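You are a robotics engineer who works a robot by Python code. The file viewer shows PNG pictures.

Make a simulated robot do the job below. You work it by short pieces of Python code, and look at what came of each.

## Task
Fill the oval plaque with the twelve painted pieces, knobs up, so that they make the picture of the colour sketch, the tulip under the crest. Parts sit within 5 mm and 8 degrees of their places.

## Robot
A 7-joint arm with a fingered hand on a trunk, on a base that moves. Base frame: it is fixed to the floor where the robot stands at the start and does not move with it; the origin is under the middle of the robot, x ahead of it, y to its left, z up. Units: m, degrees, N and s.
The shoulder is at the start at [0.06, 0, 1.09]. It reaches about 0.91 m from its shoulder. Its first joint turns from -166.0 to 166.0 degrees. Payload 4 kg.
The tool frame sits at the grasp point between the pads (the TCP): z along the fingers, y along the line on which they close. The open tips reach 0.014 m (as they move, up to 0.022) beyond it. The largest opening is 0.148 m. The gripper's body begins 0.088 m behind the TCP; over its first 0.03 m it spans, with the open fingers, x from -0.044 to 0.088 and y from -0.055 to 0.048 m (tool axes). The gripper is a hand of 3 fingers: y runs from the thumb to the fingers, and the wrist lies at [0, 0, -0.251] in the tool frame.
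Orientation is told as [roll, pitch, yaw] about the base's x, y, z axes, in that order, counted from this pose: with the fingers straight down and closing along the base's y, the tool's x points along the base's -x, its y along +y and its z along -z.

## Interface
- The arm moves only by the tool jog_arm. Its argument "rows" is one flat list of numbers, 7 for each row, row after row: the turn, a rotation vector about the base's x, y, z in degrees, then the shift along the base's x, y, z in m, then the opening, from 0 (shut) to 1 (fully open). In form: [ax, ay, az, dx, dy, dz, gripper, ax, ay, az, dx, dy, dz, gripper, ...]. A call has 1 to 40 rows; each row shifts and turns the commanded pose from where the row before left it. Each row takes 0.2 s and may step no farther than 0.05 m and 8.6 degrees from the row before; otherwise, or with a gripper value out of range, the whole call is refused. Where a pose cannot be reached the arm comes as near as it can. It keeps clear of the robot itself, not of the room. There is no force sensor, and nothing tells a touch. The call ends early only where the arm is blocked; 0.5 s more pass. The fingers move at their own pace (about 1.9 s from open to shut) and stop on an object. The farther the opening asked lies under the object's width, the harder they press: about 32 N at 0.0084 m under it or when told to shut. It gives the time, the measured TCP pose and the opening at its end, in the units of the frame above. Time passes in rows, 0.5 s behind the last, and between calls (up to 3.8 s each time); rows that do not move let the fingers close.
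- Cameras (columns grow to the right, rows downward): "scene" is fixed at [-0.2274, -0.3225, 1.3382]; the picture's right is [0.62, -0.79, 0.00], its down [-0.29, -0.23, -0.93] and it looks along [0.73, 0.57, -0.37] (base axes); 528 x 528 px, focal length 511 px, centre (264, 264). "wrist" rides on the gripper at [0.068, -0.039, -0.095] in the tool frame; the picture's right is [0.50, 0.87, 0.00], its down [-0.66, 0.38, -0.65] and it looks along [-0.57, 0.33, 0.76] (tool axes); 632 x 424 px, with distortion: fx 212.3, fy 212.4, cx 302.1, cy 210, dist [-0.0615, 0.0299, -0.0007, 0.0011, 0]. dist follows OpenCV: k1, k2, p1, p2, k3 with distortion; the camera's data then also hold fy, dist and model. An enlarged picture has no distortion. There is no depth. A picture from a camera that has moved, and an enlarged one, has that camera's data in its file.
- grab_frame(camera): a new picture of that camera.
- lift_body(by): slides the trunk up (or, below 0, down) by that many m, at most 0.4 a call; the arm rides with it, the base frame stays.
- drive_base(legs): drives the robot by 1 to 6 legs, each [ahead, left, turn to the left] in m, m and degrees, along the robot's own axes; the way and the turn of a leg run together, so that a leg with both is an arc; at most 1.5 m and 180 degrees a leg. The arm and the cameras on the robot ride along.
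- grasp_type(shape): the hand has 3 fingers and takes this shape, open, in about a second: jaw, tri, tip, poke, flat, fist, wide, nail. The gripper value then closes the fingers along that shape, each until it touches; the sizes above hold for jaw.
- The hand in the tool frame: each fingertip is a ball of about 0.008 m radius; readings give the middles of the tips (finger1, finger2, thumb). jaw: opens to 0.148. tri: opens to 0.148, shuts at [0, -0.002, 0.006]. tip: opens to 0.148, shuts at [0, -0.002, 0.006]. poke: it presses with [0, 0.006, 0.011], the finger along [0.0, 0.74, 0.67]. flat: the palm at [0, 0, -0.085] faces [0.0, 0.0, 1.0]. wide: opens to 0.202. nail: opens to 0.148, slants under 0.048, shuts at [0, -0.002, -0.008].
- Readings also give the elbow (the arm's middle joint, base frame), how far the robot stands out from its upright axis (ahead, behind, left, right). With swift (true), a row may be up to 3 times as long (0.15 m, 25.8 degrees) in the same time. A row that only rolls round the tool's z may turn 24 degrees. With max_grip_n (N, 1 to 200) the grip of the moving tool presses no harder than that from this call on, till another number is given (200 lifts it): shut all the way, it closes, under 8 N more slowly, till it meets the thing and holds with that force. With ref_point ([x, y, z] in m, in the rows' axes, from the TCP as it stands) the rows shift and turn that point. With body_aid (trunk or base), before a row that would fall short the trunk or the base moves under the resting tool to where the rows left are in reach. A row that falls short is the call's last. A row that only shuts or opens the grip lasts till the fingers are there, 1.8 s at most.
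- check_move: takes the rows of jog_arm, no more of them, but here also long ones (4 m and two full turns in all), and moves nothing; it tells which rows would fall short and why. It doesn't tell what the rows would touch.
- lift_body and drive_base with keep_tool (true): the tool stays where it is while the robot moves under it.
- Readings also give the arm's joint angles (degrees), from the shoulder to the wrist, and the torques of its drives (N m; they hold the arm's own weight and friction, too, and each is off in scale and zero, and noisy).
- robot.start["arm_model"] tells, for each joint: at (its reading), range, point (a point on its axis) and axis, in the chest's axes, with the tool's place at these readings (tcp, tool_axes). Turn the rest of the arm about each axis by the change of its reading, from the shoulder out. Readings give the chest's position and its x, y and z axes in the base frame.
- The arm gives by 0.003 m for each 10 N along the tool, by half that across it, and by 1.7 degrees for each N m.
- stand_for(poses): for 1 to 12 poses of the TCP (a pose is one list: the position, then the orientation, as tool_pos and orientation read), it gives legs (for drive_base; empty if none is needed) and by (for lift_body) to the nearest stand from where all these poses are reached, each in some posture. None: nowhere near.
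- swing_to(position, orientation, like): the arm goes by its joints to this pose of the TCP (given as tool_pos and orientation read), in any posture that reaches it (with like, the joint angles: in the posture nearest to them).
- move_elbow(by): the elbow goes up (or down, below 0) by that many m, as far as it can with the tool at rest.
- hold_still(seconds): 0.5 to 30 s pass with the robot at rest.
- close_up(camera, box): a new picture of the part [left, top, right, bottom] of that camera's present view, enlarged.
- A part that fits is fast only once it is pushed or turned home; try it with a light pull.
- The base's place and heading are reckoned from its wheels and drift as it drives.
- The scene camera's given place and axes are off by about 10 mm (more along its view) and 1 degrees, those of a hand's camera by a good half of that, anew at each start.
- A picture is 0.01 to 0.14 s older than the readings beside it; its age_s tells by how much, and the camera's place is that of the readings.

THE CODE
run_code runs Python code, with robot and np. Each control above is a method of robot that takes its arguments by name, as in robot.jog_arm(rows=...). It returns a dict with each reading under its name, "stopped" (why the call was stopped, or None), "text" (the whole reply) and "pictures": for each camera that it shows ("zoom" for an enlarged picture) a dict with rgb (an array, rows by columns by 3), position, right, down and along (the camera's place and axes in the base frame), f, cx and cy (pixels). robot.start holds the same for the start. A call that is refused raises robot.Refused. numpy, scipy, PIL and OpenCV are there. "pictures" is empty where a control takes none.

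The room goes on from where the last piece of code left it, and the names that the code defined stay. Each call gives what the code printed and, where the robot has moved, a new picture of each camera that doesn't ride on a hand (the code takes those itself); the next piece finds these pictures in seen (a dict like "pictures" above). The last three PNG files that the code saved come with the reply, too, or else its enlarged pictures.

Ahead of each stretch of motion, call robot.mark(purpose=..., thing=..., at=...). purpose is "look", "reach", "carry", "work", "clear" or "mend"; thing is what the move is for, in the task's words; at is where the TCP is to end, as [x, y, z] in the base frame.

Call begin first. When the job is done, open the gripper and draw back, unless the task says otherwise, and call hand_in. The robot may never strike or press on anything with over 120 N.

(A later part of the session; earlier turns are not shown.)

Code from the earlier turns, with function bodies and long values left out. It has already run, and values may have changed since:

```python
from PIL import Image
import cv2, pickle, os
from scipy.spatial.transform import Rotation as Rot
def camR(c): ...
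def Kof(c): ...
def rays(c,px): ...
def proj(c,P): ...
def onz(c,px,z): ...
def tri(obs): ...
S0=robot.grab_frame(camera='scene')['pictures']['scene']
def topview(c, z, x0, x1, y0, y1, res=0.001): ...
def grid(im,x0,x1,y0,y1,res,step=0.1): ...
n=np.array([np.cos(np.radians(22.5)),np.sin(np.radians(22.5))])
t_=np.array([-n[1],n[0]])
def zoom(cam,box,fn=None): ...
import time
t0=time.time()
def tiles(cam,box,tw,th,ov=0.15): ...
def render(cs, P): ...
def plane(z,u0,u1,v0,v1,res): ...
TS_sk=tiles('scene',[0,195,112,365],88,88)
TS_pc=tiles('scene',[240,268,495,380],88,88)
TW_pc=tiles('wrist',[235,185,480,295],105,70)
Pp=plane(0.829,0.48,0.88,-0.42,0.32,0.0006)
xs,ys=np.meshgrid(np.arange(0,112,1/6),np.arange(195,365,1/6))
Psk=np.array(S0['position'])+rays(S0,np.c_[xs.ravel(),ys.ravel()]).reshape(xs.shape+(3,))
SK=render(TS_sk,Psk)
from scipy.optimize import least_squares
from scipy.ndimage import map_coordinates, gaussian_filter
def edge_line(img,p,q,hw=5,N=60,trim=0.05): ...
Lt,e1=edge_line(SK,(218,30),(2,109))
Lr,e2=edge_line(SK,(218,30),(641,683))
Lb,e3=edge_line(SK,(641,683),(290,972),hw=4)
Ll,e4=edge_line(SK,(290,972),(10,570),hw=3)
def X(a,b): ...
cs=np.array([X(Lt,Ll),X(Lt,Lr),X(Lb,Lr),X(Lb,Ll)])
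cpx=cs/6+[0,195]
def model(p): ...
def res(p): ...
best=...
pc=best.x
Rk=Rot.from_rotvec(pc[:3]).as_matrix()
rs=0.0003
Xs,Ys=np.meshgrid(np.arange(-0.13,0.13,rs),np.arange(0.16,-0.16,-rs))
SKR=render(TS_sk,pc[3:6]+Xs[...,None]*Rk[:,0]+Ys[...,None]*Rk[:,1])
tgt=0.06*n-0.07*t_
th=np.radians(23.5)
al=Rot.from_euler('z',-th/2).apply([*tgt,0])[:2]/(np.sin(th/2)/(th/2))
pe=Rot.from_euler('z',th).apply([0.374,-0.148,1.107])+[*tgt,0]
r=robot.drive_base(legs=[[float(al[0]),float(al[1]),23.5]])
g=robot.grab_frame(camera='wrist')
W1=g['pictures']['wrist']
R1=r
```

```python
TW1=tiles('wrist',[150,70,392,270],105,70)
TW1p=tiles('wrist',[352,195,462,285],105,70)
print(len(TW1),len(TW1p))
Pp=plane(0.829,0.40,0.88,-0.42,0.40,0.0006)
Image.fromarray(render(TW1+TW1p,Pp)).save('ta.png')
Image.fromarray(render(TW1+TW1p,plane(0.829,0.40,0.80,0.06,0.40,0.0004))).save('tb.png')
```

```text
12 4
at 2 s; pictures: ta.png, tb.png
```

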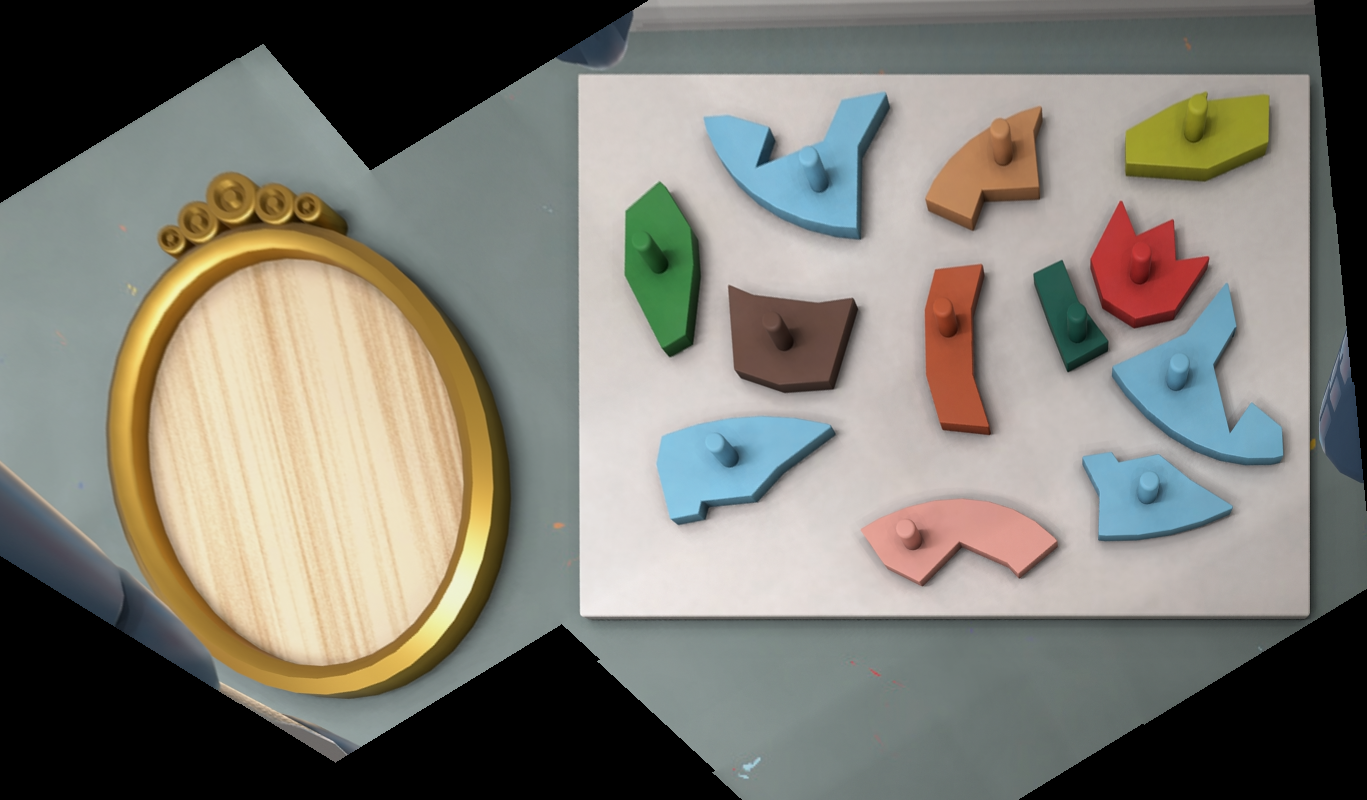

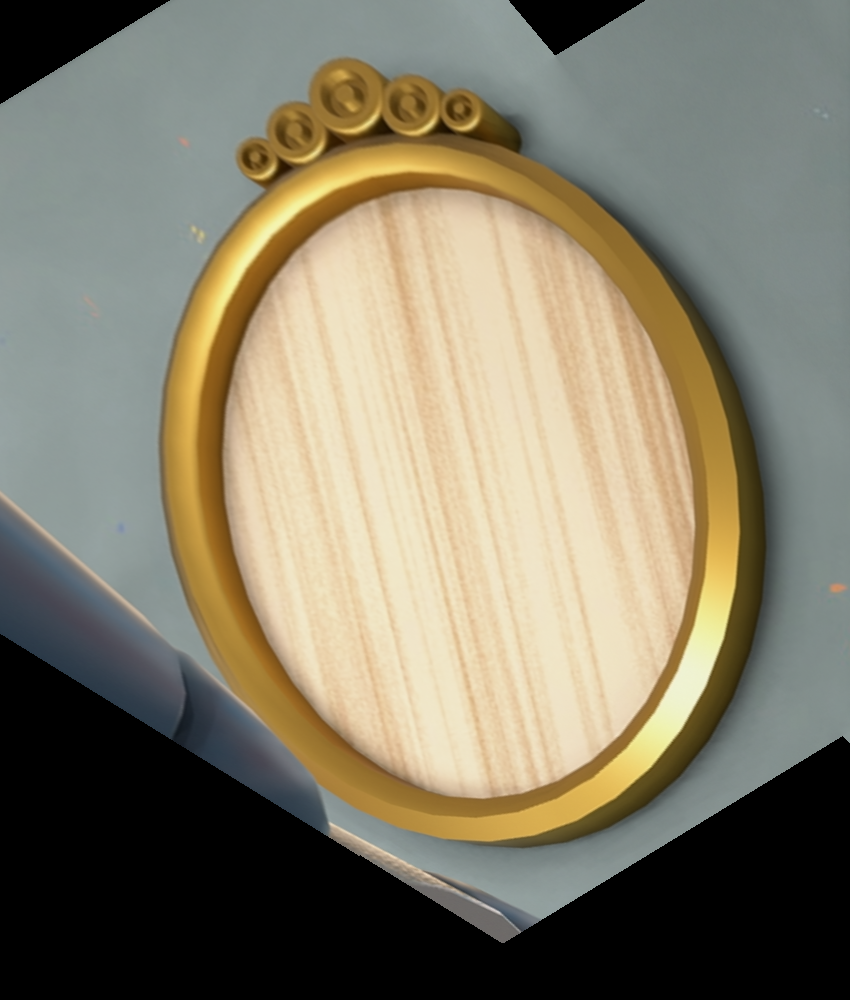

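```python
try:
    import shapely; print('shapely',shapely.__version__)
except Exception as e: print(e)
def edge_pts(img,P,Nn,hw,step=0.25,sig=3):
    s=np.arange(-hw,hw+1e-6,step); f=img.astype(np.float32)
    Q=P[:,None,:]+s[None,:,None]*Nn[:,None,:]
    pr=np.stack([map_coordinates(f[...,k],[Q[...,1],Q[...,0]],order=1) for k in range(3)],-1)
    g=np.linalg.norm(gaussian_filter(np.gradient(pr,axis=1),(0,sig,0)),axis=2)
    i=np.argmax(g,1); return P+s[i][:,None]*Nn,g.max(1)/step
a=np.linspace(0,2*np.pi,720,endpoint=False)
def fit_oval(c,ax,by):
    P=np.c_[c[0]+ax*np.cos(a),c[1]-by*np.sin(a)]; Nn=np.c_[np.cos(a)/ax,-np.sin(a)/by]; Nn/=np.linalg.norm(Nn,axis=1,keepdims=True)
    E,g=edge_pts(SKR,P,Nn,6)
    ok=SKR[np.round(P[:,1]+8*Nn[:,1]).astype(int),np.round(P[:,0]+8*Nn[:,0]).astype(int)].sum(1)>30
    E=E[ok]
    for N in (32,36,40,44,48):
        def rr(p):
            d=(E-p[:2]); c_,s_=np.cos(p[4]),np.sin(p[4]); x=(d[:,0]*c_+d[:,1]*s_)/p[2]; y=(-d[:,0]*s_+d[:,1]*c_)/p[3]
            ph=np.arctan2(y,x)%(2*np.pi/N)-np.pi/N
            return (np.hypot(x,y)*np.cos(ph)/np.cos(np.pi/N)-1)*300
        s=least_squares(rr,[*c,ax,by,0],loss='soft_l1',f_scale=0.3); print(N,round(s.cost,1),s.x.round(4))
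fit_oval((434,552),258,335); fit_oval((434,552),302,380)
Image.fromarray(cv2.resize(SKR[400:720,380:720],None,fx=3,fy=3,interpolation=cv2.INTER_CUBIC)).save('ta.png')
Image.fromarray(cv2.resize(SKR[380:740,160:500],None,fx=3,fy=3,interpolation=cv2.INTER_CUBIC)).save('tb.png')
```

```text
No module named 'shapely'
32 59.6 [ 4.334359e+02  5.518275e+02  2.583146e+02  3.356561e+02 -5.000000e-04]
36 47.9 [ 4.334296e+02  5.518525e+02  2.581227e+02  3.354116e+02 -5.000000e-04]
40 12.3 [ 4.334453e+02  5.518370e+02  2.579849e+02  3.352360e+02 -3.000000e-04]
44 39.1 [ 4.334390e+02  5.518495e+02  2.578870e+02  3.351081e+02 -4.000000e-04]
48 36.1 [ 4.334401e+02  5.518344e+02  2.578066e+02  3.349969e+02 -4.000000e-04]
32 83.2 [ 4.332333e+02  5.517670e+02  3.033571e+02  3.811848e+02 -1.800000e-03]
36 76.4 [ 4.332664e+02  5.518194e+02  3.031389e+02  3.808564e+02 -1.500000e-03]
40 49.4 [ 4.332727e+02  5.519102e+02  3.029852e+02  3.805312e+02 -1.200000e-03]
44 70.1 [ 4.332685e+02  5.518984e+02  3.028722e+02  3.804126e+02 -1.500000e-03]
48 68.0 [ 4.332566e+02  5.518627e+02  3.027807e+02  3.803371e+02 -1.800000e-03]
at 2 s; pictures: ta.png, tb.png
```

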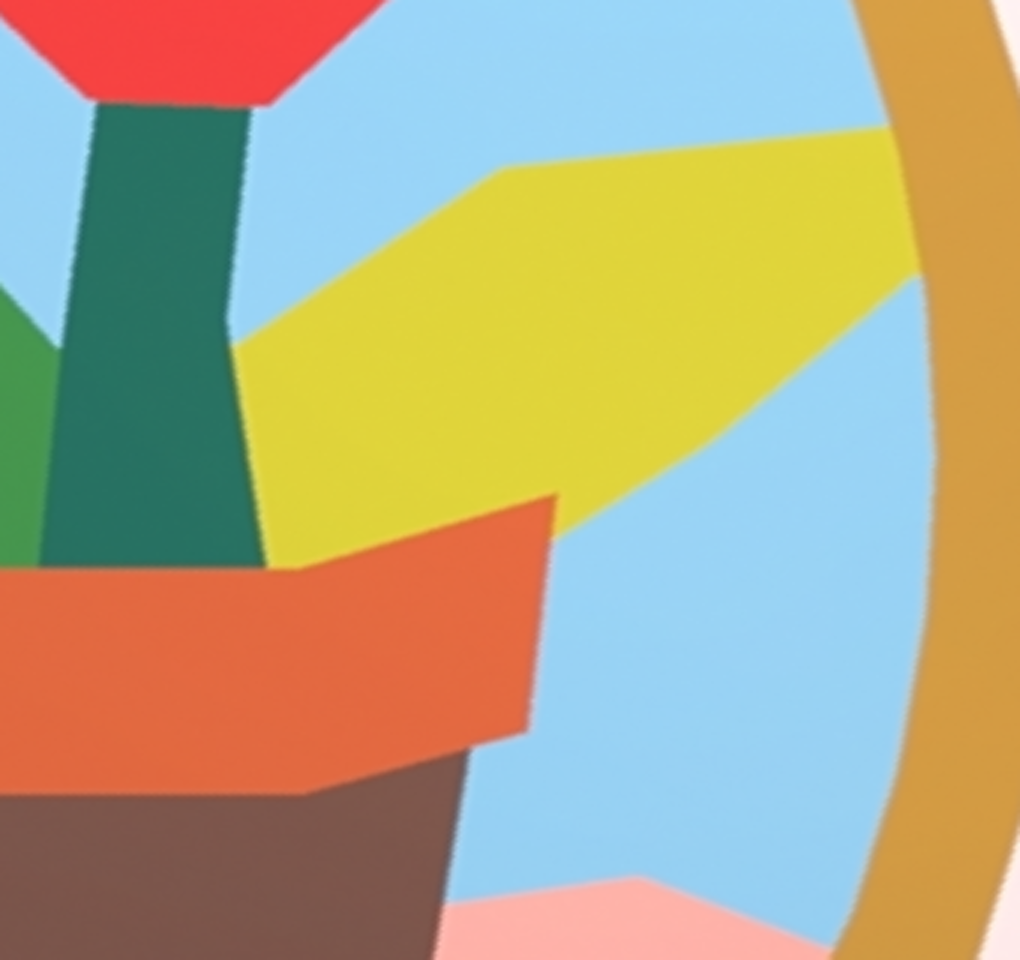

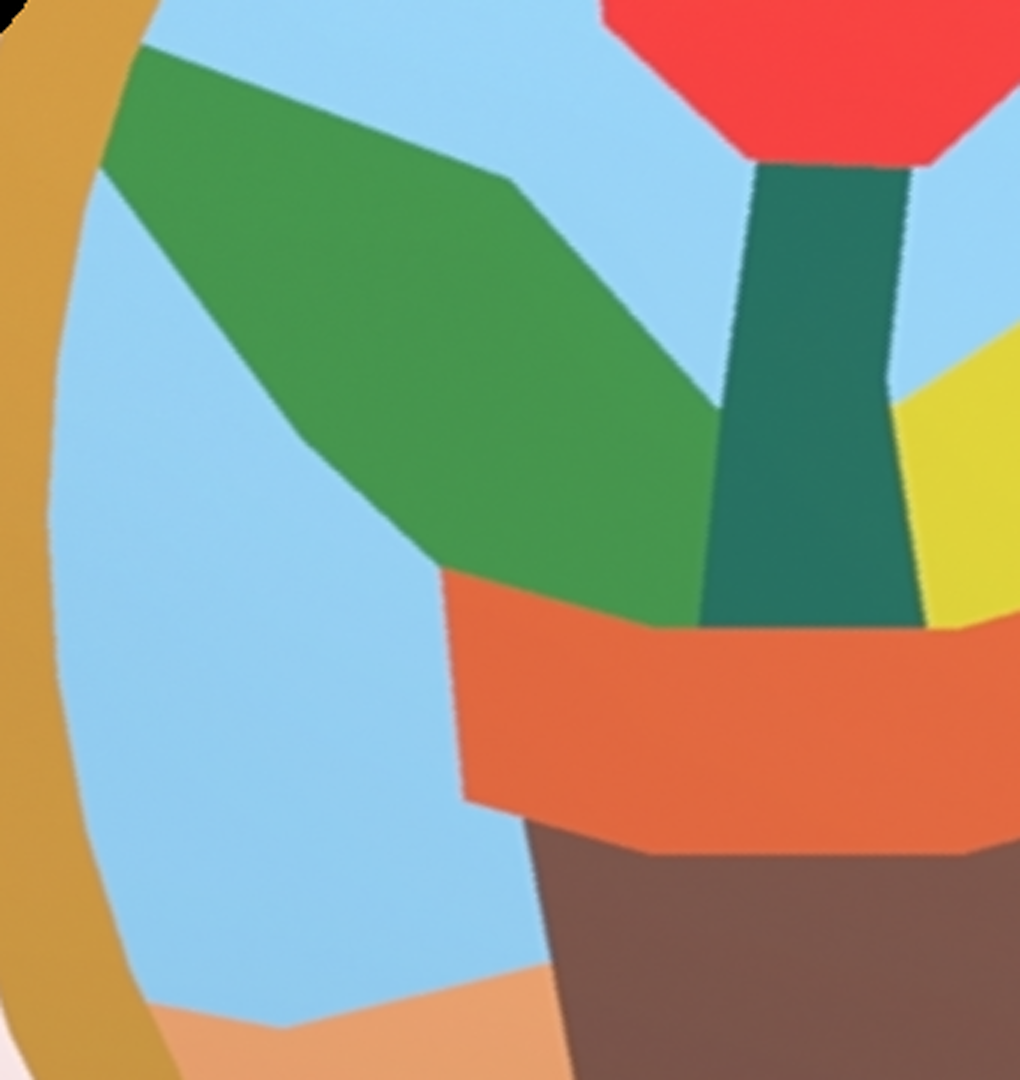

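```python
V={'r0':(356,281),'r1':(406,319),'r2':(444,267),'r3':(480,322),'r4':(525,287),'r5':(518,393),'r6':(471,435),'r7':(409,433),'r8':(361,388),
's0':(412,434),'s1':(463,436),'s2':(456,507),'s3':(469,589),'s4':(393,589),'s5':(401,517),'y0':(457,515),'y1':(549,456),'y2':(677,442),'y3':(687,490),'y4':(618,546),'y5':(564,579),
'o0':(307,569),'o1':(378,589),'o2':(480,589),'o3':(566,564),'o4':(556,644),'o5':(482,665),'o6':(377,665),'o7':(315,647),
'g0':(207,394),'g1':(330,439),'g2':(260,525),'g3':(193,435),'b0':(335,653),'b1':(536,649),'b2':(513,788),'b3':(434,803),'b4':(361,788),
't0':(209,714),'t1':(254,723),'t2':(344,701),'t3':(408,798),'t4':(386,879),'p0':(528,702),'p1':(593,692),'p2':(657,716)}
V={k:np.array(v,float) for k,v in V.items()}
segs=[('r0','r1'),('r1','r2'),('r2','r3'),('r3','r4'),('r4','r5'),('r5','r6'),('s0','s1'),('r7','r8'),('r8','r0'),('s1','s2'),('s2','s3'),('s4','s0'),
('y0','y1'),('y1','y2'),('y3','y4'),('y4','y5'),('o0','o1'),('o1','o2'),('o2','o3'),('o3','o4'),('o4','o5'),('o5','o6'),('o6','o7'),('o7','o0'),
('g0','g1'),('g1','s5'),('o0','g2'),('g2','g3'),('b1','b2'),('b2','b3'),('b3','b4'),('b4','b0'),('t0','t1'),('t1','t2'),('t3','t4'),('p0','p1'),('p1','p2')]
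LN={s:edge_line(SKR,V[s[0]],V[s[1]],hw=4,trim=0.1)[0] for s in segs}
oc=np.array([433.44,551.84]); OA,OB=257.98,335.3
ov=np.array([[oc[0]+OA*np.cos(k*np.pi/20),oc[1]-OB*np.sin(k*np.pi/20)] for k in range(40)])
def ovparam(p): return (np.arctan2(-(p[1]-oc[1])/OB,(p[0]-oc[0])/OA)%(2*np.pi))/(np.pi/20)
def ovline(p):
    k=int(ovparam(p)); L=np.cross([*ov[k],1],[*ov[(k+1)%40],1]); return L/np.linalg.norm(L[:2])
V2={}
for k,p in V.items():
    Ls=[]
    for s,L in LN.items():
        A_,B_=V[s[0]],V[s[1]]; d=B_-A_; tt=(p-A_)@d/(d@d); ext=10/np.linalg.norm(d) if s==('s0','s1') else 0
        if k in s or (abs(L@[*p,1])<2 and -ext<tt<1+ext): Ls.append(L)
    if k in('y2','y3','g0','g3','t0','t4','p2'): Ls.append(ovline(p))
    Ls=np.array(Ls); A_=np.vstack([Ls[:,:2],0.02*np.eye(2)]); b_=np.r_[-Ls[:,2],0.02*p]
    V2[k]=np.linalg.lstsq(A_,b_,rcond=None)[0]
    if np.linalg.norm(V2[k]-p)>1.5: print(k,len(Ls),V2[k].round(1),p)
def toP(p): return np.array([(p[0]-oc[0])/OA,-(p[1]-oc[1])/OA])
UV={k:toP(p) for k,p in V2.items()}; OVU=np.array([toP(p) for p in ov])
def ovp(q): return (np.arctan2(q[1]/(OB/OA),q[0])%(2*np.pi))/(np.pi/20)
def arc(p,q):  # oval corners strictly between p and q, counter-clockwise
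    a_,b_=ovp(p),ovp(q)
    if b_<a_: b_+=40
    return [OVU[k%40] for k in range(int(np.ceil(a_+0.12)),int(np.floor(b_-0.12))+1)]
def toppt(x):
    k=9 if x>0 else 11; return np.array([x,OVU[10][1]+(OVU[k][1]-OVU[10][1])*x/OVU[k][0]])
def regions(xs=0.04):
    U=dict(UV); U['top']=toppt(xs); g=lambda s:[U[k] for k in s.split()]
    Rg={'red':g('r0 r8 r7 r6 r5 r4 r3 r2 r1'),'stem':g('s0 s4 s3 s2 s1'),
    'green':g('g3 g2 o0 o1 s4 s5 g1 g0')+arc(U['g0'],U['g3']),
    'yellow':g('y2 y1 y0 s3 o2 o3 y5 y4 y3')+arc(U['y3'],U['y2']),
    'orange':g('o0 o7 o6 o5 o4 o3 o2 o1'),'brown':g('b0 b4 b3 b2 b1 o5 o6'),
    'tan':g('t4 t3 b4 t2 t1 t0')+arc(U['t0'],U['t4']),'pink':g('p2 p1 p0 b2 b3 t3 t4')+arc(U['t4'],U['p2']),
    'UL':g('g0 g1 s5 s0 r7 r8 r0 r1 r2 top')+arc(U['top'],U['g0']),
    'UR':g('top r2 r3 r4 r5 r6 s1 s2 y0 y1 y2')+arc(U['y2'],U['top']),
    'LL':g('t0 t1 t2 b0 o7 o0 g2 g3')+arc(U['g3'],U['t0']),
    'LR':g('y3 y4 y5 o4 b1 p0 p1 p2')+arc(U['p2'],U['y3'])}
    return {k:np.array(v) for k,v in Rg.items()}
RG=regions()
def area(P): return 0.5*np.sum(P[:,0]*np.roll(P[:,1],-1)-P[:,1]*np.roll(P[:,0],-1))
print({k:round(area(v),3) for k,v in RG.items()},sum(area(v) for v in RG.values()),area(OVU))
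def px2w(p,u1=0.88,v1=0.40,res=0.0006): return (u1-p[1]*res)*n+(v1-p[0]*res)*t_
def w2px(P,u1=0.88,v1=0.40,res=0.0006): P=np.atleast_2d(P)[:,:2]; return np.c_[(v1-P@t_)/res,(u1-P@n)/res]
corr={'UL':{'g0':(857,229),'g1':(859,141),'s5':(884,92),'r0':(756,167),'r1':(769,126)},
'UR':{'y2':(1112,370),'y1':(1191,327),'y0':(1228,283),'r4':(1230,430),'r3':(1252,403)},
'LL':{'g3':(831,425),'t0':(661,436),'t1':(657,463),'t2':(672,518),'o0':(755,494)},
'LR':{'y3':(1231,508),'p2':(1098,536),'p1':(1099,494),'p0':(1083,456),'y5':(1160,453)},
'red':{'r0':(1121,201),'r2':(1173,220),'r4':(1208,257),'r8':(1090,256)},
'stem':{'s0':(1033,273),'s1':(1062,260),'s4':(1068,361),'s3':(1108,339)},
'green':{'g3':(687,339),'g0':(667,349),'g1':(624,272),'s5':(625,211),'s4':(659,182)},
'yellow':{'y2':(1126,164),'y3':(1126,131),'y1':(1207,168),'y0':(1269,135),'s3':(1269,95)},
'orange':{'o0':(988,426),'o7':(942,422),'o4':(935,269),'o3':(982,264)},
'brown':{'b0':(728,284),'b1':(853,297),'b2':(833,378),'b4':(734,369)},
'tan':{'t0':(1041,106),'t2':(1036,186),'b4':(980,190),'t3':(971,217),'t4':(926,198)},
'pink':{'p2':(862,529),'p0':(919,579),'b2':(959,542),'t3':(1018,571),'t4':(1056,541)}}
knobpx={'UL':(818,181),'UR':(1177,380),'LL':(726,456),'LR':(1147,494),'red':(1140,273),'stem':(1077,331),'green':(658,262),'yellow':(1194,131),'orange':(947,326),'brown':(783,340),'tan':(1003,155),'pink':(911,540)}
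def R2(a): return np.array([[np.cos(a),-np.sin(a)],[np.sin(a),np.cos(a)]])
def simfit(A,B):
    a0,b0=A.mean(0),B.mean(0); za=(A-a0)@[1,1j]; zb=(B-b0)@[1,1j]; m=(za.conj()@zb)/(za.conj()@za); return abs(m),np.angle(m),a0,b0
TA=render(TW1+TW1p,plane(0.829,0.40,0.88,-0.42,0.40,0.0006)); im=TA.copy()
SC=0.097; POSE0={}
for k,c in corr.items():
    A_=np.array([UV[j] for j in c]); B_=np.array([px2w(p) for p in c.values()])
    s,an,a0,b0=simfit(A_,B_); tt=b0-R2(an)@a0*SC; POSE0[k]=np.r_[tt,an]
    print(k,round(s,4),round(np.degrees(an),1))
    cv2.polylines(im,[np.round(w2px(RG[k]*SC@R2(an).T+tt)*16).astype(np.int32)],True,(0,0,0),1,cv2.LINE_AA,4)
Image.fromarray(cv2.resize(im[60:630,570:1320],None,fx=2,fy=2,interpolation=cv2.INTER_CUBIC)).save('ta.png')
```

```text
r0 2 [355.4 279.5] [356. 281.]
r6 2 [468.1 436. ] [471. 435.]
s4 2 [391.3 588.8] [393. 589.]
y1 2 [546.5 455.8] [549. 456.]
y4 2 [616.3 547. ] [618. 546.]
t4 2 [385.  880.5] [386. 879.]
{'red': np.float64(0.294), 'stem': np.float64(0.138), 'green': np.float64(0.318), 'yellow': np.float64(0.315), 'orange': np.float64(0.285), 'brown': np.float64(0.35), 'tan': np.float64(0.27), 'pink': np.float64(0.388), 'UL': np.float64(0.464), 'UR': np.float64(0.496), 'LL': np.float64(0.424), 'LR': np.float64(0.324)} 4.066394179085286 4.066398645475573
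UL 0.0964 43.0
UR 0.0967 129.7
LL 0.0943 -156.5
LR 0.0932 -139.3
red 0.0949 -98.8
stem 0.093 -38.9
green 0.0973 70.6
yellow 0.0961 103.5
orange 0.0805 24.0
brown 0.0965 -73.4
tan 0.0932 -165.8
pink 0.0949 78.0
at 2 s; pictures: ta.png
```

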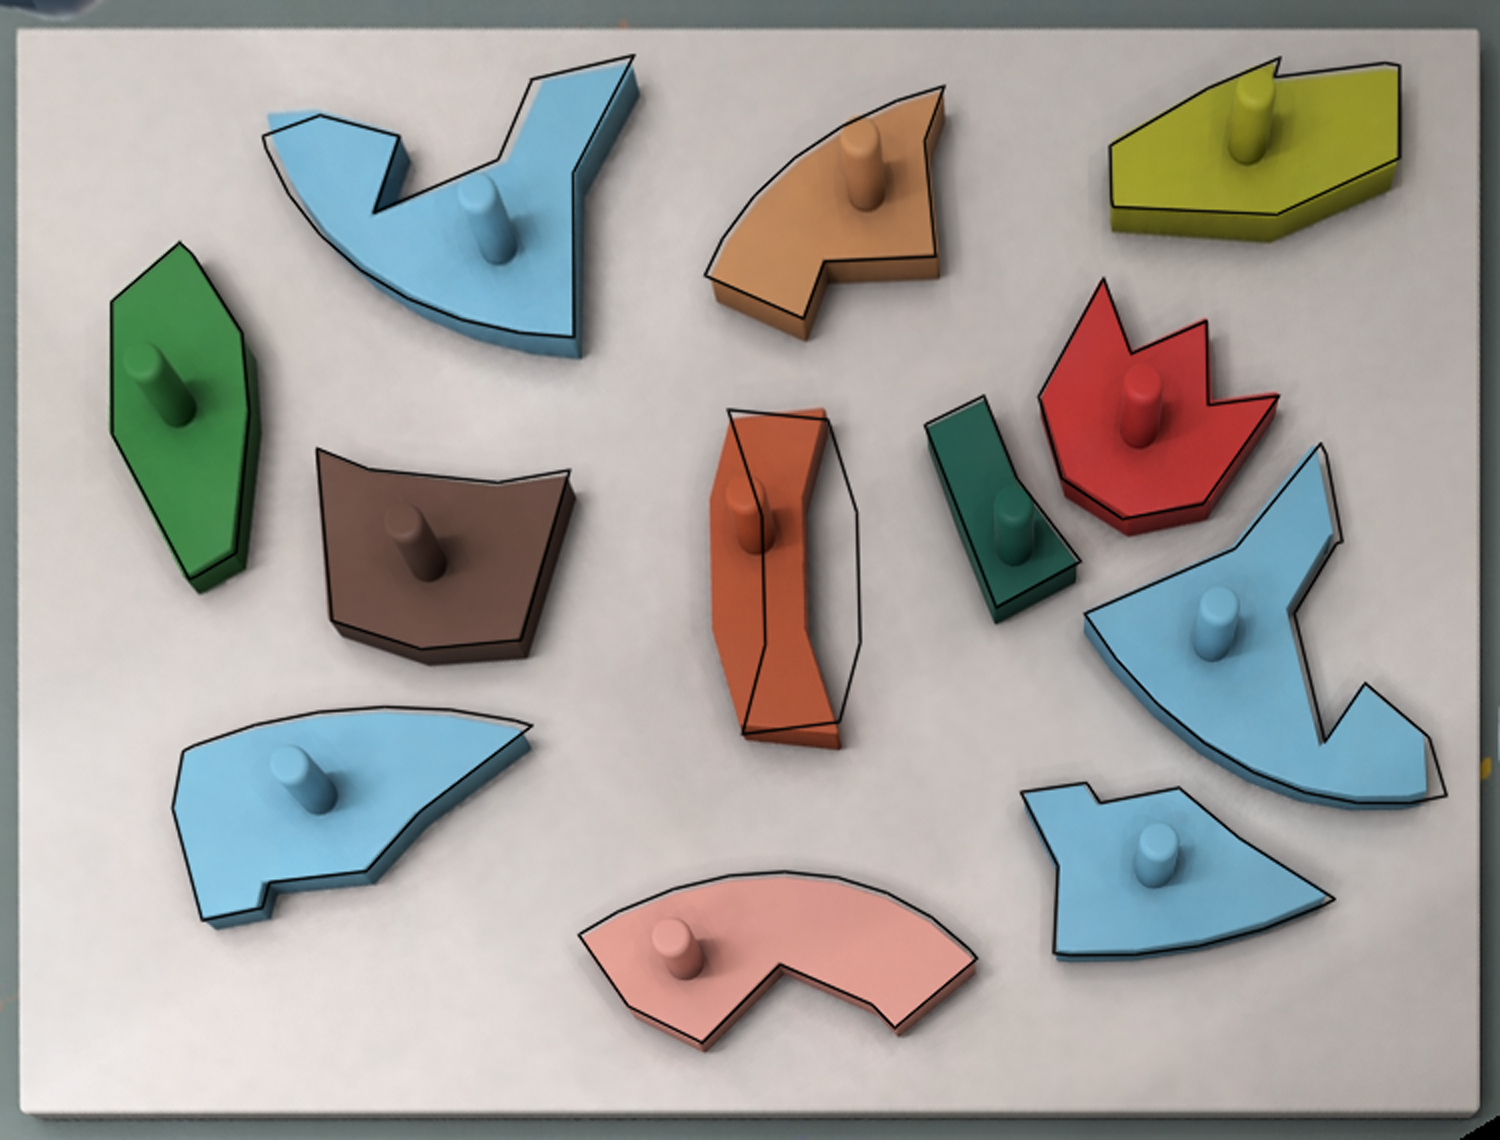

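```python
corr['orange']={'o0':(982,264),'o7':(935,269),'o4':(942,422),'o3':(988,426)}
for k,c in corr.items():
    A_=np.array([UV[j] for j in c]); B_=np.array([px2w(p) for p in c.values()])
    s,an,a0,b0=simfit(A_,B_); tt=b0-R2(an)@a0*SC; POSE0[k]=np.r_[tt,an]
NAMES=list(corr)
R0=np.diag([-1.,1,-1])
def toolR(o): return Rot.from_euler('xyz',o,degrees=True).as_matrix()@R0
class View:
    def __init__(s,name,tl,rd=None,kind='wrist',stand=1):
        s.name=name; s.tiles=list(tl); s.C=np.array(tl[0]['position'],float); s.Rc=Rot.from_matrix(camR(tl[0])).as_matrix(); s.kind=kind; s.stand=stand; s.rd=rd
        if rd is not None: s.p=np.array(rd['tool_pos']); s.R=toolR(rd['orientation'])
        s.M=[]; s.f=max(t['f'] for t in tl); s.held=None; s.state={}
def campose(v,G):
    if v.kind=='scene': d=G['sc']
    else: d=G['he']+G.get('v_'+v.name,np.zeros(6))
    Rc=Rot.from_rotvec(d[:3]).as_matrix()@v.Rc; C=v.C+v.Rc.T@d[3:]
    if v.stand==0 and v.kind=='wrist':
        b=G['b0']; Rb=Rot.from_euler('z',b[2]).as_matrix(); C=Rb@C+[b[0],b[1],0]; Rc=Rc@Rb.T
    return C,Rc
def vtiles(v,G):
    C,Rc=campose(v,G); return [dict(t,position=C,right=Rc[0],down=Rc[1],along=Rc[2]) for t in v.tiles]
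def vrender(v,G,P): return render(vtiles(v,G),P)
def vnorm(v,G,P):
    C,Rc=campose(v,G); q=(P-C)@Rc.T; return q[...,:2]/q[...,2:]
def samples(k,G,sp=0.002):
    Q=regions(G['xs'][0])[k]; s=G['s'][0]; out=[]
    for i in range(len(Q)):
        a_,b_=Q[i]*s,Q[(i+1)%len(Q)]*s; L=np.linalg.norm(b_-a_)
        if L<0.005: continue
        d=(b_-a_)/L; no=np.array([d[1],-d[0]])
        for tt in np.linspace(0.002,L-0.002,max(1,int((L-0.004)/sp)+1)): out.append([*(a_+d*tt-no*G['c'][0]),*no,i])
    return np.array(out)
def pieceT(key,G,v=None):
    # pose (R,t) of the piece's top face, puzzle coordinates -> world
    x=G[key]
    if key.startswith('p_'): return Rot.from_euler('z',x[2]).as_matrix(),np.array([x[0],x[1],G['zt'][0]])
    if key.startswith('q_'): return Rot.from_euler('z',x[2]).as_matrix(),np.array([x[0],x[1],G['zf'][0]+G['th'][0]])
    if key.startswith('f_'):
        k=key.split('_')[1]; R=Rot.from_euler('xyz',[x[4],x[5],x[2]]).as_matrix(); kn=np.r_[G['k_'+k],0]
        return R,np.array([x[0],x[1],x[3]])-R@kn
    if key.startswith('h_'):   # held: knob base at x[0],x[1],x[3] in the upright tool frame
        k=key.split('_')[1]; R=Rot.from_euler('xyz',[x[4],x[5],x[2]]).as_matrix(); kn=np.r_[G['k_'+k],0]
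        t=np.array([x[0],x[1],x[3]])-R@kn; Rt,pt=toolpose(v,G); Ru=Rt@R0
        return Ru@R,pt+Ru@t
def toolpose(v,G):
    # true tool pose: the nominal one with this view's correction
    d=G.get('v_'+v.name,np.zeros(6)); dR=v.Rc.T@Rot.from_rotvec(d[:3]).as_matrix().T@v.Rc
    Rn=v.Rc.T@CAM_R; pn=v.C-Rn@CAM_T
    return dR@Rn, v.C+v.Rc.T@d[3:]+dR@(pn-v.C)
def segdist(p,a_,b_):
    d=b_-a_; tt=np.clip(((p-a_)@d)/(d@d+1e-15),0,1); return np.linalg.norm(p-a_-tt[:,None]*d,axis=1)
def occluded(v,G,P,caps):
    C,Rc=campose(v,G); m=np.zeros(len(P),bool); D=P-C; Ln=np.linalg.norm(D,axis=1); D=D/Ln[:,None]
    for a_,b_,r_ in caps:
        for tt in np.linspace(0,1,max(2,int(np.linalg.norm(b_-a_)/(0.6*r_))+1)):
            c=a_+tt*(b_-a_)-C; al=D@c; m|=(al>0)&(al<Ln+r_)&(c@c-al*al<r_*r_)
    return m
def knobcaps(v,G):
    caps=[]
    for k,key in v.state.items():
        R,t=pieceT(key,G,v); b=R@np.r_[G['k_'+k],0]+t; caps.append((b+R[:,2]*0.002,b+R[:,2]*0.014,0.0085))
    return caps
def fingercaps(v,G):
    if v.kind!='wrist': return []
    Rt,pt=toolpose(v,G); caps=[]
    for tip in v.rd['fingertips']:
        tip=np.array(tip); d=tip[:2]/np.linalg.norm(tip[:2]); base=np.r_[d*0.038,-0.09]
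        caps.append((pt+Rt@tip,pt+Rt@(tip+0.3*(base-tip)),0.0115)); caps.append((pt+Rt@(tip+0.3*(base-tip)),pt+Rt@base,0.016))
    return caps
def scan(v,G,P,Nn,hw):
    C,_=campose(v,G); pix=np.median(np.linalg.norm(P-C,axis=1))/v.f
    st=pix/2; s=np.arange(-hw-8*st,hw+8*st,st); T=np.cross(Nn,[0,0,1.]); pr=0
    for o in (-0.0005,0,0.0005): pr=pr+vrender(v,G,P[:,None]+s[None,:,None]*Nn[:,None]+o*T[:,None]).astype(np.float32)/3
    return s,pr,st
def pick_edge(s,pr,st,lo,hi,sig=2.5):
    g=np.linalg.norm(gaussian_filter(np.gradient(pr,axis=1),(0,sig,0)),axis=2)*2
    gm=np.where((s[None]>=lo[:,None])&(s[None]<=hi[:,None]),g,0); i=np.clip(np.argmax(gm,1),1,len(s)-2); ii=np.arange(len(i))
    a_,b_,c_=g[ii,i-1],g[ii,i],g[ii,i+1]; ok=(b_>=a_)&(b_>=c_)&(pr.sum(2).min(1)>3)
    return s[i]+st*np.clip(0.5*(a_-c_)/np.minimum(a_-2*b_+c_,-1e-6),-1,1),b_,ok,i
def measure(v,G,hw=0.002,only=None,gmin=3.0):
    if only is None: v.M=[m for m in v.M if m['type'] not in('top','bot')]
    else: v.M=[m for m in v.M if not(m['type'] in('top','bot') and m['k'] in only)]
    caps=knobcaps(v,G)+fingercaps(v,G); C,Rc=campose(v,G)
    for k,key in v.state.items():
        if only is not None and k not in only: continue
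        S=samples(k,G); R,t=pieceT(key,G,v)
        P=np.c_[S[:,:2],np.zeros(len(S))]@R.T+t; Nn=np.c_[S[:,2:4],np.zeros(len(S))]@R.T
        if ((P-C)@Rc[2]).min()<0.02: continue
        D=C-P; off=G['th'][0]*np.sum(D*Nn,1)/(D@R[:,2])
        for typ in ('top','bot'):
            if typ=='bot' and key.startswith('q_'): continue
            Pz=P-(R[:,2]*G['th'][0] if typ=='bot' else 0)
            s,pr,st=scan(v,G,Pz,Nn,hw)
            if typ=='top': lo=np.full(len(S),-hw); hi=np.where(off>0,np.minimum(hw,off/2),hw); use=(off<0)|(off>0.002)
            else: hi=np.full(len(S),hw); lo=-np.minimum(hw,off/2); use=off>0.002
            e,g,ok,i=pick_edge(s,pr,st,lo,hi)
            ins=pr[np.arange(len(S)),np.clip(i-8,0,None)]; ch=ins/(ins.sum(1,keepdims=True)+1e-6)
            ok&=use&(g>gmin)&~occluded(v,G,Pz,caps)
            if k in CH: ok&=np.linalg.norm(ch-CH[k],axis=1)<CHT
            if v.held and v.held!=k: ok&=~behind_held(v,G,Pz)
            if ok.sum()>=3:
                v.M.append(dict(type=typ,k=k,key=key,xy=vnorm(v,G,(Pz+e[:,None]*Nn)[ok]),i=S[ok,4].astype(int),ch=ch[ok],sig=np.hypot(0.0001,st*1.5)*(1 if typ=='top' else 2)))
def behind_held(v,G,P):
    from matplotlib.path import Path
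    C,_=campose(v,G); R,t=pieceT(v.state[v.held],G,v); Q=(regions(G['xs'][0])[v.held]*G['s'][0]).astype(np.float32); m=np.zeros(len(P),bool)
    c=(C-t)@R; d=(P-C)@R
    for z in (0,-G['th'][0]/2,-G['th'][0]):
        q=c+d*((z-c[2])/d[:,2])[:,None]
        m|=np.array([cv2.pointPolygonTest(Q*1000,(float(x*1000),float(y*1000)),True)>-2.5 for x,y in q[:,:2]])
    return m
CH={}; CHT=0.09
def resid_view(v,G,RGc):
    C,Rc=campose(v,G); out=[]
    for m in v.M:
        d=np.c_[m['xy'],np.ones(len(m['xy']))]@Rc
        if m['type'] in('top','bot'):
            R,t=pieceT(m['key'],G,v); c=(C-t)@R; d=d@R; z=0 if m['type']=='top' else -G['th'][0]
            q=(c+d*((z-c[2])/d[:,2])[:,None])[:,:2]
            Q=RGc[m['k']]*G['s'][0]; E=np.roll(Q,-1,0)-Q; No=np.c_[E[:,1],-E[:,0]]/np.linalg.norm(E,axis=1)[:,None]
            out.append((np.sum((q-Q[m['i']])*No[m['i']],1)+G['c'][0])/m['sig'])
        else: out.append(EXTRA[m['type']](v,G,m,C,d))
    return np.concatenate(out) if out else np.zeros(0)
EXTRA={}
PRI={}
def prior(key,G):
    if key in PRI: return (G[key]-PRI[key][0])/PRI[key][1]
    if key.startswith('v_'): return G[key]/VSIG
    return np.zeros(0)
VSIG=np.r_[[np.radians(0.08)]*3,[0.0003]*3]
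PW=3.0   # edge samples are correlated: weigh the priors up
def solve(views,G,free,it=6,verbose=True):
    G={k:np.array(x,float) for k,x in G.items()}
    idx={}; o=0
    for k in free: idx[k]=slice(o,o+len(G[k])); o+=len(G[k])
    def deps(v):
        ds={'s','c','th','zt','zf','xs','he','sc','b0','v_'+v.name,'pl','rim','kn','tipoff'}
        for m in v.M:
            if 'key' in m: ds.add(m['key'])
            if 'key' in m and (m['key'][0] in 'hf' or m['type'] not in ('top','bot')): ds.add('k_'+m['k'])
        return [k for k in free if k in ds]
    for _ in range(it):
        H=np.eye(o)*1e-3; b=np.zeros(o); RGc=regions(G['xs'][0]); allr=[]
        for v in views:
            r0=resid_view(v,G,RGc)
            if not len(r0): continue
            allr.append(r0); w_=1/(1+(r0/2)**2); cols=[];J=[]
            for k in deps(v):
                for j in range(len(G[k])):
                    G[k][j]+=1e-6; J.append((resid_view(v,G,regions(G['xs'][0]) if k=='xs' else RGc)-r0)/1e-6); G[k][j]-=1e-6; cols.append(idx[k].start+j)
            if not cols: continue
            J=np.array(J).T; H[np.ix_(cols,cols)]+=J.T@(J*w_[:,None]); b[cols]-=J.T@(w_*r0)
        for k in free:
            r0=prior(k,G)
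            if len(r0):
                sg=np.broadcast_to(PRI[k][1] if k in PRI else VSIG,r0.shape); ii=np.arange(o)[idx[k]]; H[ii,ii]+=(PW/sg)**2; b[ii]-=PW**2*r0/sg
        dx=np.linalg.solve(H,b)
        for k in free: G[k]+=dx[idx[k]]
    sd=np.sqrt(np.diag(np.linalg.inv(H)))*PW; G_sd={k:sd[idx[k]] for k in free}
    if verbose:
        RGc=regions(G['xs'][0])
        for v in views:
            r0=resid_view(v,G,RGc)
            if len(r0): print(v.name,len(r0),'med',np.median(np.abs(r0)).round(2),'out',(np.abs(r0)>3).mean().round(2),end=' | ')
        print()
    return G,G_sd
VW0=View('w0',TW_pc,robot.start,stand=0); VW1=View('w1',TW1+TW1p,R1); VS0=View('s0',TS_pc,None,'scene',0)
for v in (VW0,VW1): print((v.Rc@v.R).round(4),(v.R.T@(v.C-v.p)).round(4))
```

```text
[[ 0.4987  0.8668 -0.001 ]
 [-0.6561  0.3767 -0.6539]
 [-0.5664  0.3268  0.7565]] [ 0.0658 -0.0373 -0.0951]
[[ 0.5016  0.8651 -0.0017]
 [-0.6549  0.3784 -0.6542]
 [-0.5653  0.3293  0.7563]] [ 0.0662 -0.038  -0.0936]
at 2 s; pictures: none, as the robot has not moved
```

```python
CAM_R=Rot.from_matrix([v.Rc@v.R for v in (VW0,VW1)]).mean().as_matrix(); CAM_T=np.array([0.067,-0.0383,-0.0947])
G={'he':np.zeros(6),'sc':np.zeros(6),'b0':np.zeros(3),'s':[0.097],'c':[0.0005],'th':[0.008],'zt':[0.829],'zf':[0.822],'xs':[0.12],'v_w0':np.zeros(6),'v_w1':np.zeros(6)}
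for k in NAMES:
    G['p_'+k]=POSE0[k].copy(); G['k_'+k]=R2(-POSE0[k][2])@(px2w(knobpx[k])-POSE0[k][:2])
G={k:np.array(x,float) for k,x in G.items()}
PRI.update({'he':(np.zeros(6),np.r_[[np.radians(0.6)]*3,[0.005]*3]),'sc':(np.zeros(6),np.r_[[np.radians(1.)]*3,0.01,0.01,0.015]),'b0':(np.zeros(3),np.array([0.002,0.002,np.radians(0.3)]))})
for v in (VW0,VW1,VS0): v.state={k:'p_'+k for k in NAMES}
PK=['p_'+k for k in NAMES]
for hw in (0.003,0.0015):
    measure(VW1,G,hw); G,sd=solve([VW1],G,PK+['s','c','th','xs'])
print({k:G[k].round(5) for k in ('s','c','th','xs')})
# coarse alignment of the other views by hand-picked corners
cw0={('UL','g0'):(720,240),('red','r0'):(985,209),('pink','p2'):(724,539),('LR','y3'):(1095,518),('LL','g3'):(694,433),('green','s4'):(521,188),('yellow','s3'):(1133,103),('brown','b0'):(590,292)}
cs0={('UL','g0'):(706,222),('red','r0'):(976,197),('pink','p2'):(710,530),('LR','y3'):(1087,511),('LL','g3'):(679,422),('green','s4'):(506,174),('yellow','s3'):(1126,90),('brown','b0'):(575,280)}
def pt_res(v,G,m,C,d):
    R,t=pieceT(m['key'],G,v); P=R@np.r_[UV[m['vx']]*G['s'][0],0]+t
    return ((C+d[0]*(P[2]-C[2])/d[0,2])-P)[:2]/0.001
EXTRA['pt']=pt_res
for v,cc in ((VW0,cw0),(VS0,cs0)):
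    v.M=[]
    for (k,vx),p in cc.items():
        P=np.r_[px2w(p,v1=0.32),0.829]; q=(P-v.C)@v.Rc.T
        v.M.append(dict(type='pt',k=k,key='p_'+k,vx=vx,xy=(q[:2]/q[2])[None]))
ALL=[VW0,VW1,VS0]
FR=PK+['s','c','th','xs','zt','he','sc','b0','v_w0','v_w1']
G,sd=solve(ALL,G,FR,it=15)
for v in (VW0,VS0): v.M=[]
for hw in (0.003,0.002,0.001):
    for v in ALL: measure(v,G,hw)
    G,sd=solve(ALL,G,FR)
def show(keys):
    for k in keys: print(k,G[k].round(5),'+-',sd[k].round(5) if k in sd else '')
show(['s','c','th','xs','zt','he','sc','b0','v_w0','v_w1'])
def overlay(v,G,z,box,res,fn=None,keys=None):
    im=vrender(v,G,plane(z,*box,res)); C,_=campose(v,G)
    def pp(P): Q=C+(P-C)*((z-C[2])/(P[:,2]-C[2]))[:,None]; return np.round(w2px(Q,box[1],box[3],res)*16).astype(np.int32)
    for k,key in v.state.items():
        S=samples(k,G); R,t=pieceT(key,G,v)
        for p in pp(np.c_[S[:,:2],np.zeros(len(S))]@R.T+t): cv2.circle(im,tuple(int(x) for x in p),12,(0,0,0),-1,cv2.LINE_AA,4)
        aa=np.linspace(0,2*np.pi,24)
        for h in (0,G['kn'][1] if 'kn' in G else 0.017):
            kr=G['kn'][0] if 'kn' in G else 0.006
            cv2.polylines(im,[pp(np.c_[G['k_'+k][0]+kr*np.cos(aa),G['k_'+k][1]+kr*np.sin(aa),np.full(24,h)]@R.T+t)],True,(255,255,255),1,cv2.LINE_AA,4)
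    if fn: Image.fromarray(im).save(fn)
    return im
_=overlay(VW1,G,G['zt'][0],(0.50,0.86,-0.40,0.06),0.0003,'ta.png')
_=overlay(VS0,G,G['zt'][0],(0.50,0.86,-0.40,0.06),0.0003,'tb.png')
```

```text
w1 1565 med 0.71 out 0.03 | 
w1 1547 med 0.65 out 0.02 | 
{'s': array([0.09829]), 'c': array([0.00089]), 'th': array([0.00739]), 'xs': array([0.09895])}
w0 16 med 1.2 out 0.19 | w1 1547 med 0.62 out 0.02 | s0 16 med 0.91 out 0.12 | 
w0 1701 med 0.59 out 0.01 | w1 1695 med 0.79 out 0.02 | s0 1676 med 0.65 out 0.05 | 
w0 1043 med 0.52 out 0.01 | w1 1599 med 0.75 out 0.04 | s0 1614 med 0.65 out 0.05 | 
w0 1173 med 0.47 out 0.01 | w1 1577 med 0.71 out 0.02 | s0 1630 med 0.58 out 0.03 | 
s [0.095] +- [0.00142]
c [0.00079] +- [4.e-05]
th [0.00698] +- [0.00011]
xs [0.09411] +- [0.00341]
zt [0.84094] +- [0.00702]
he [-0.00327  0.00403 -0.00389  0.01192  0.00303  0.00099] +- [0.00154 0.00504 0.00579 0.00445 0.00406 0.00428]
sc [ 0.00164 -0.00586  0.00089  0.00269 -0.0014   0.0366 ] +- [0.00067 0.00693 0.00282 0.00524 0.0046  0.00929]
b0 [0.00466 0.00083 0.00224] +- [0.00167 0.00161 0.00193]
v_w0 [ 1.70e-04  1.38e-03  7.20e-04 -4.00e-05 -9.00e-05  2.60e-04] +- [0.00106 0.00122 0.00124 0.0003  0.00029 0.00029]
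v_w1 [-2.3e-04 -1.3e-03 -7.8e-04  8.0e-05  1.0e-04 -2.6e-04] +- [0.00107 0.00122 0.00123 0.0003  0.00029 0.00029]
at 2 s; pictures: ta.png, tb.png
```

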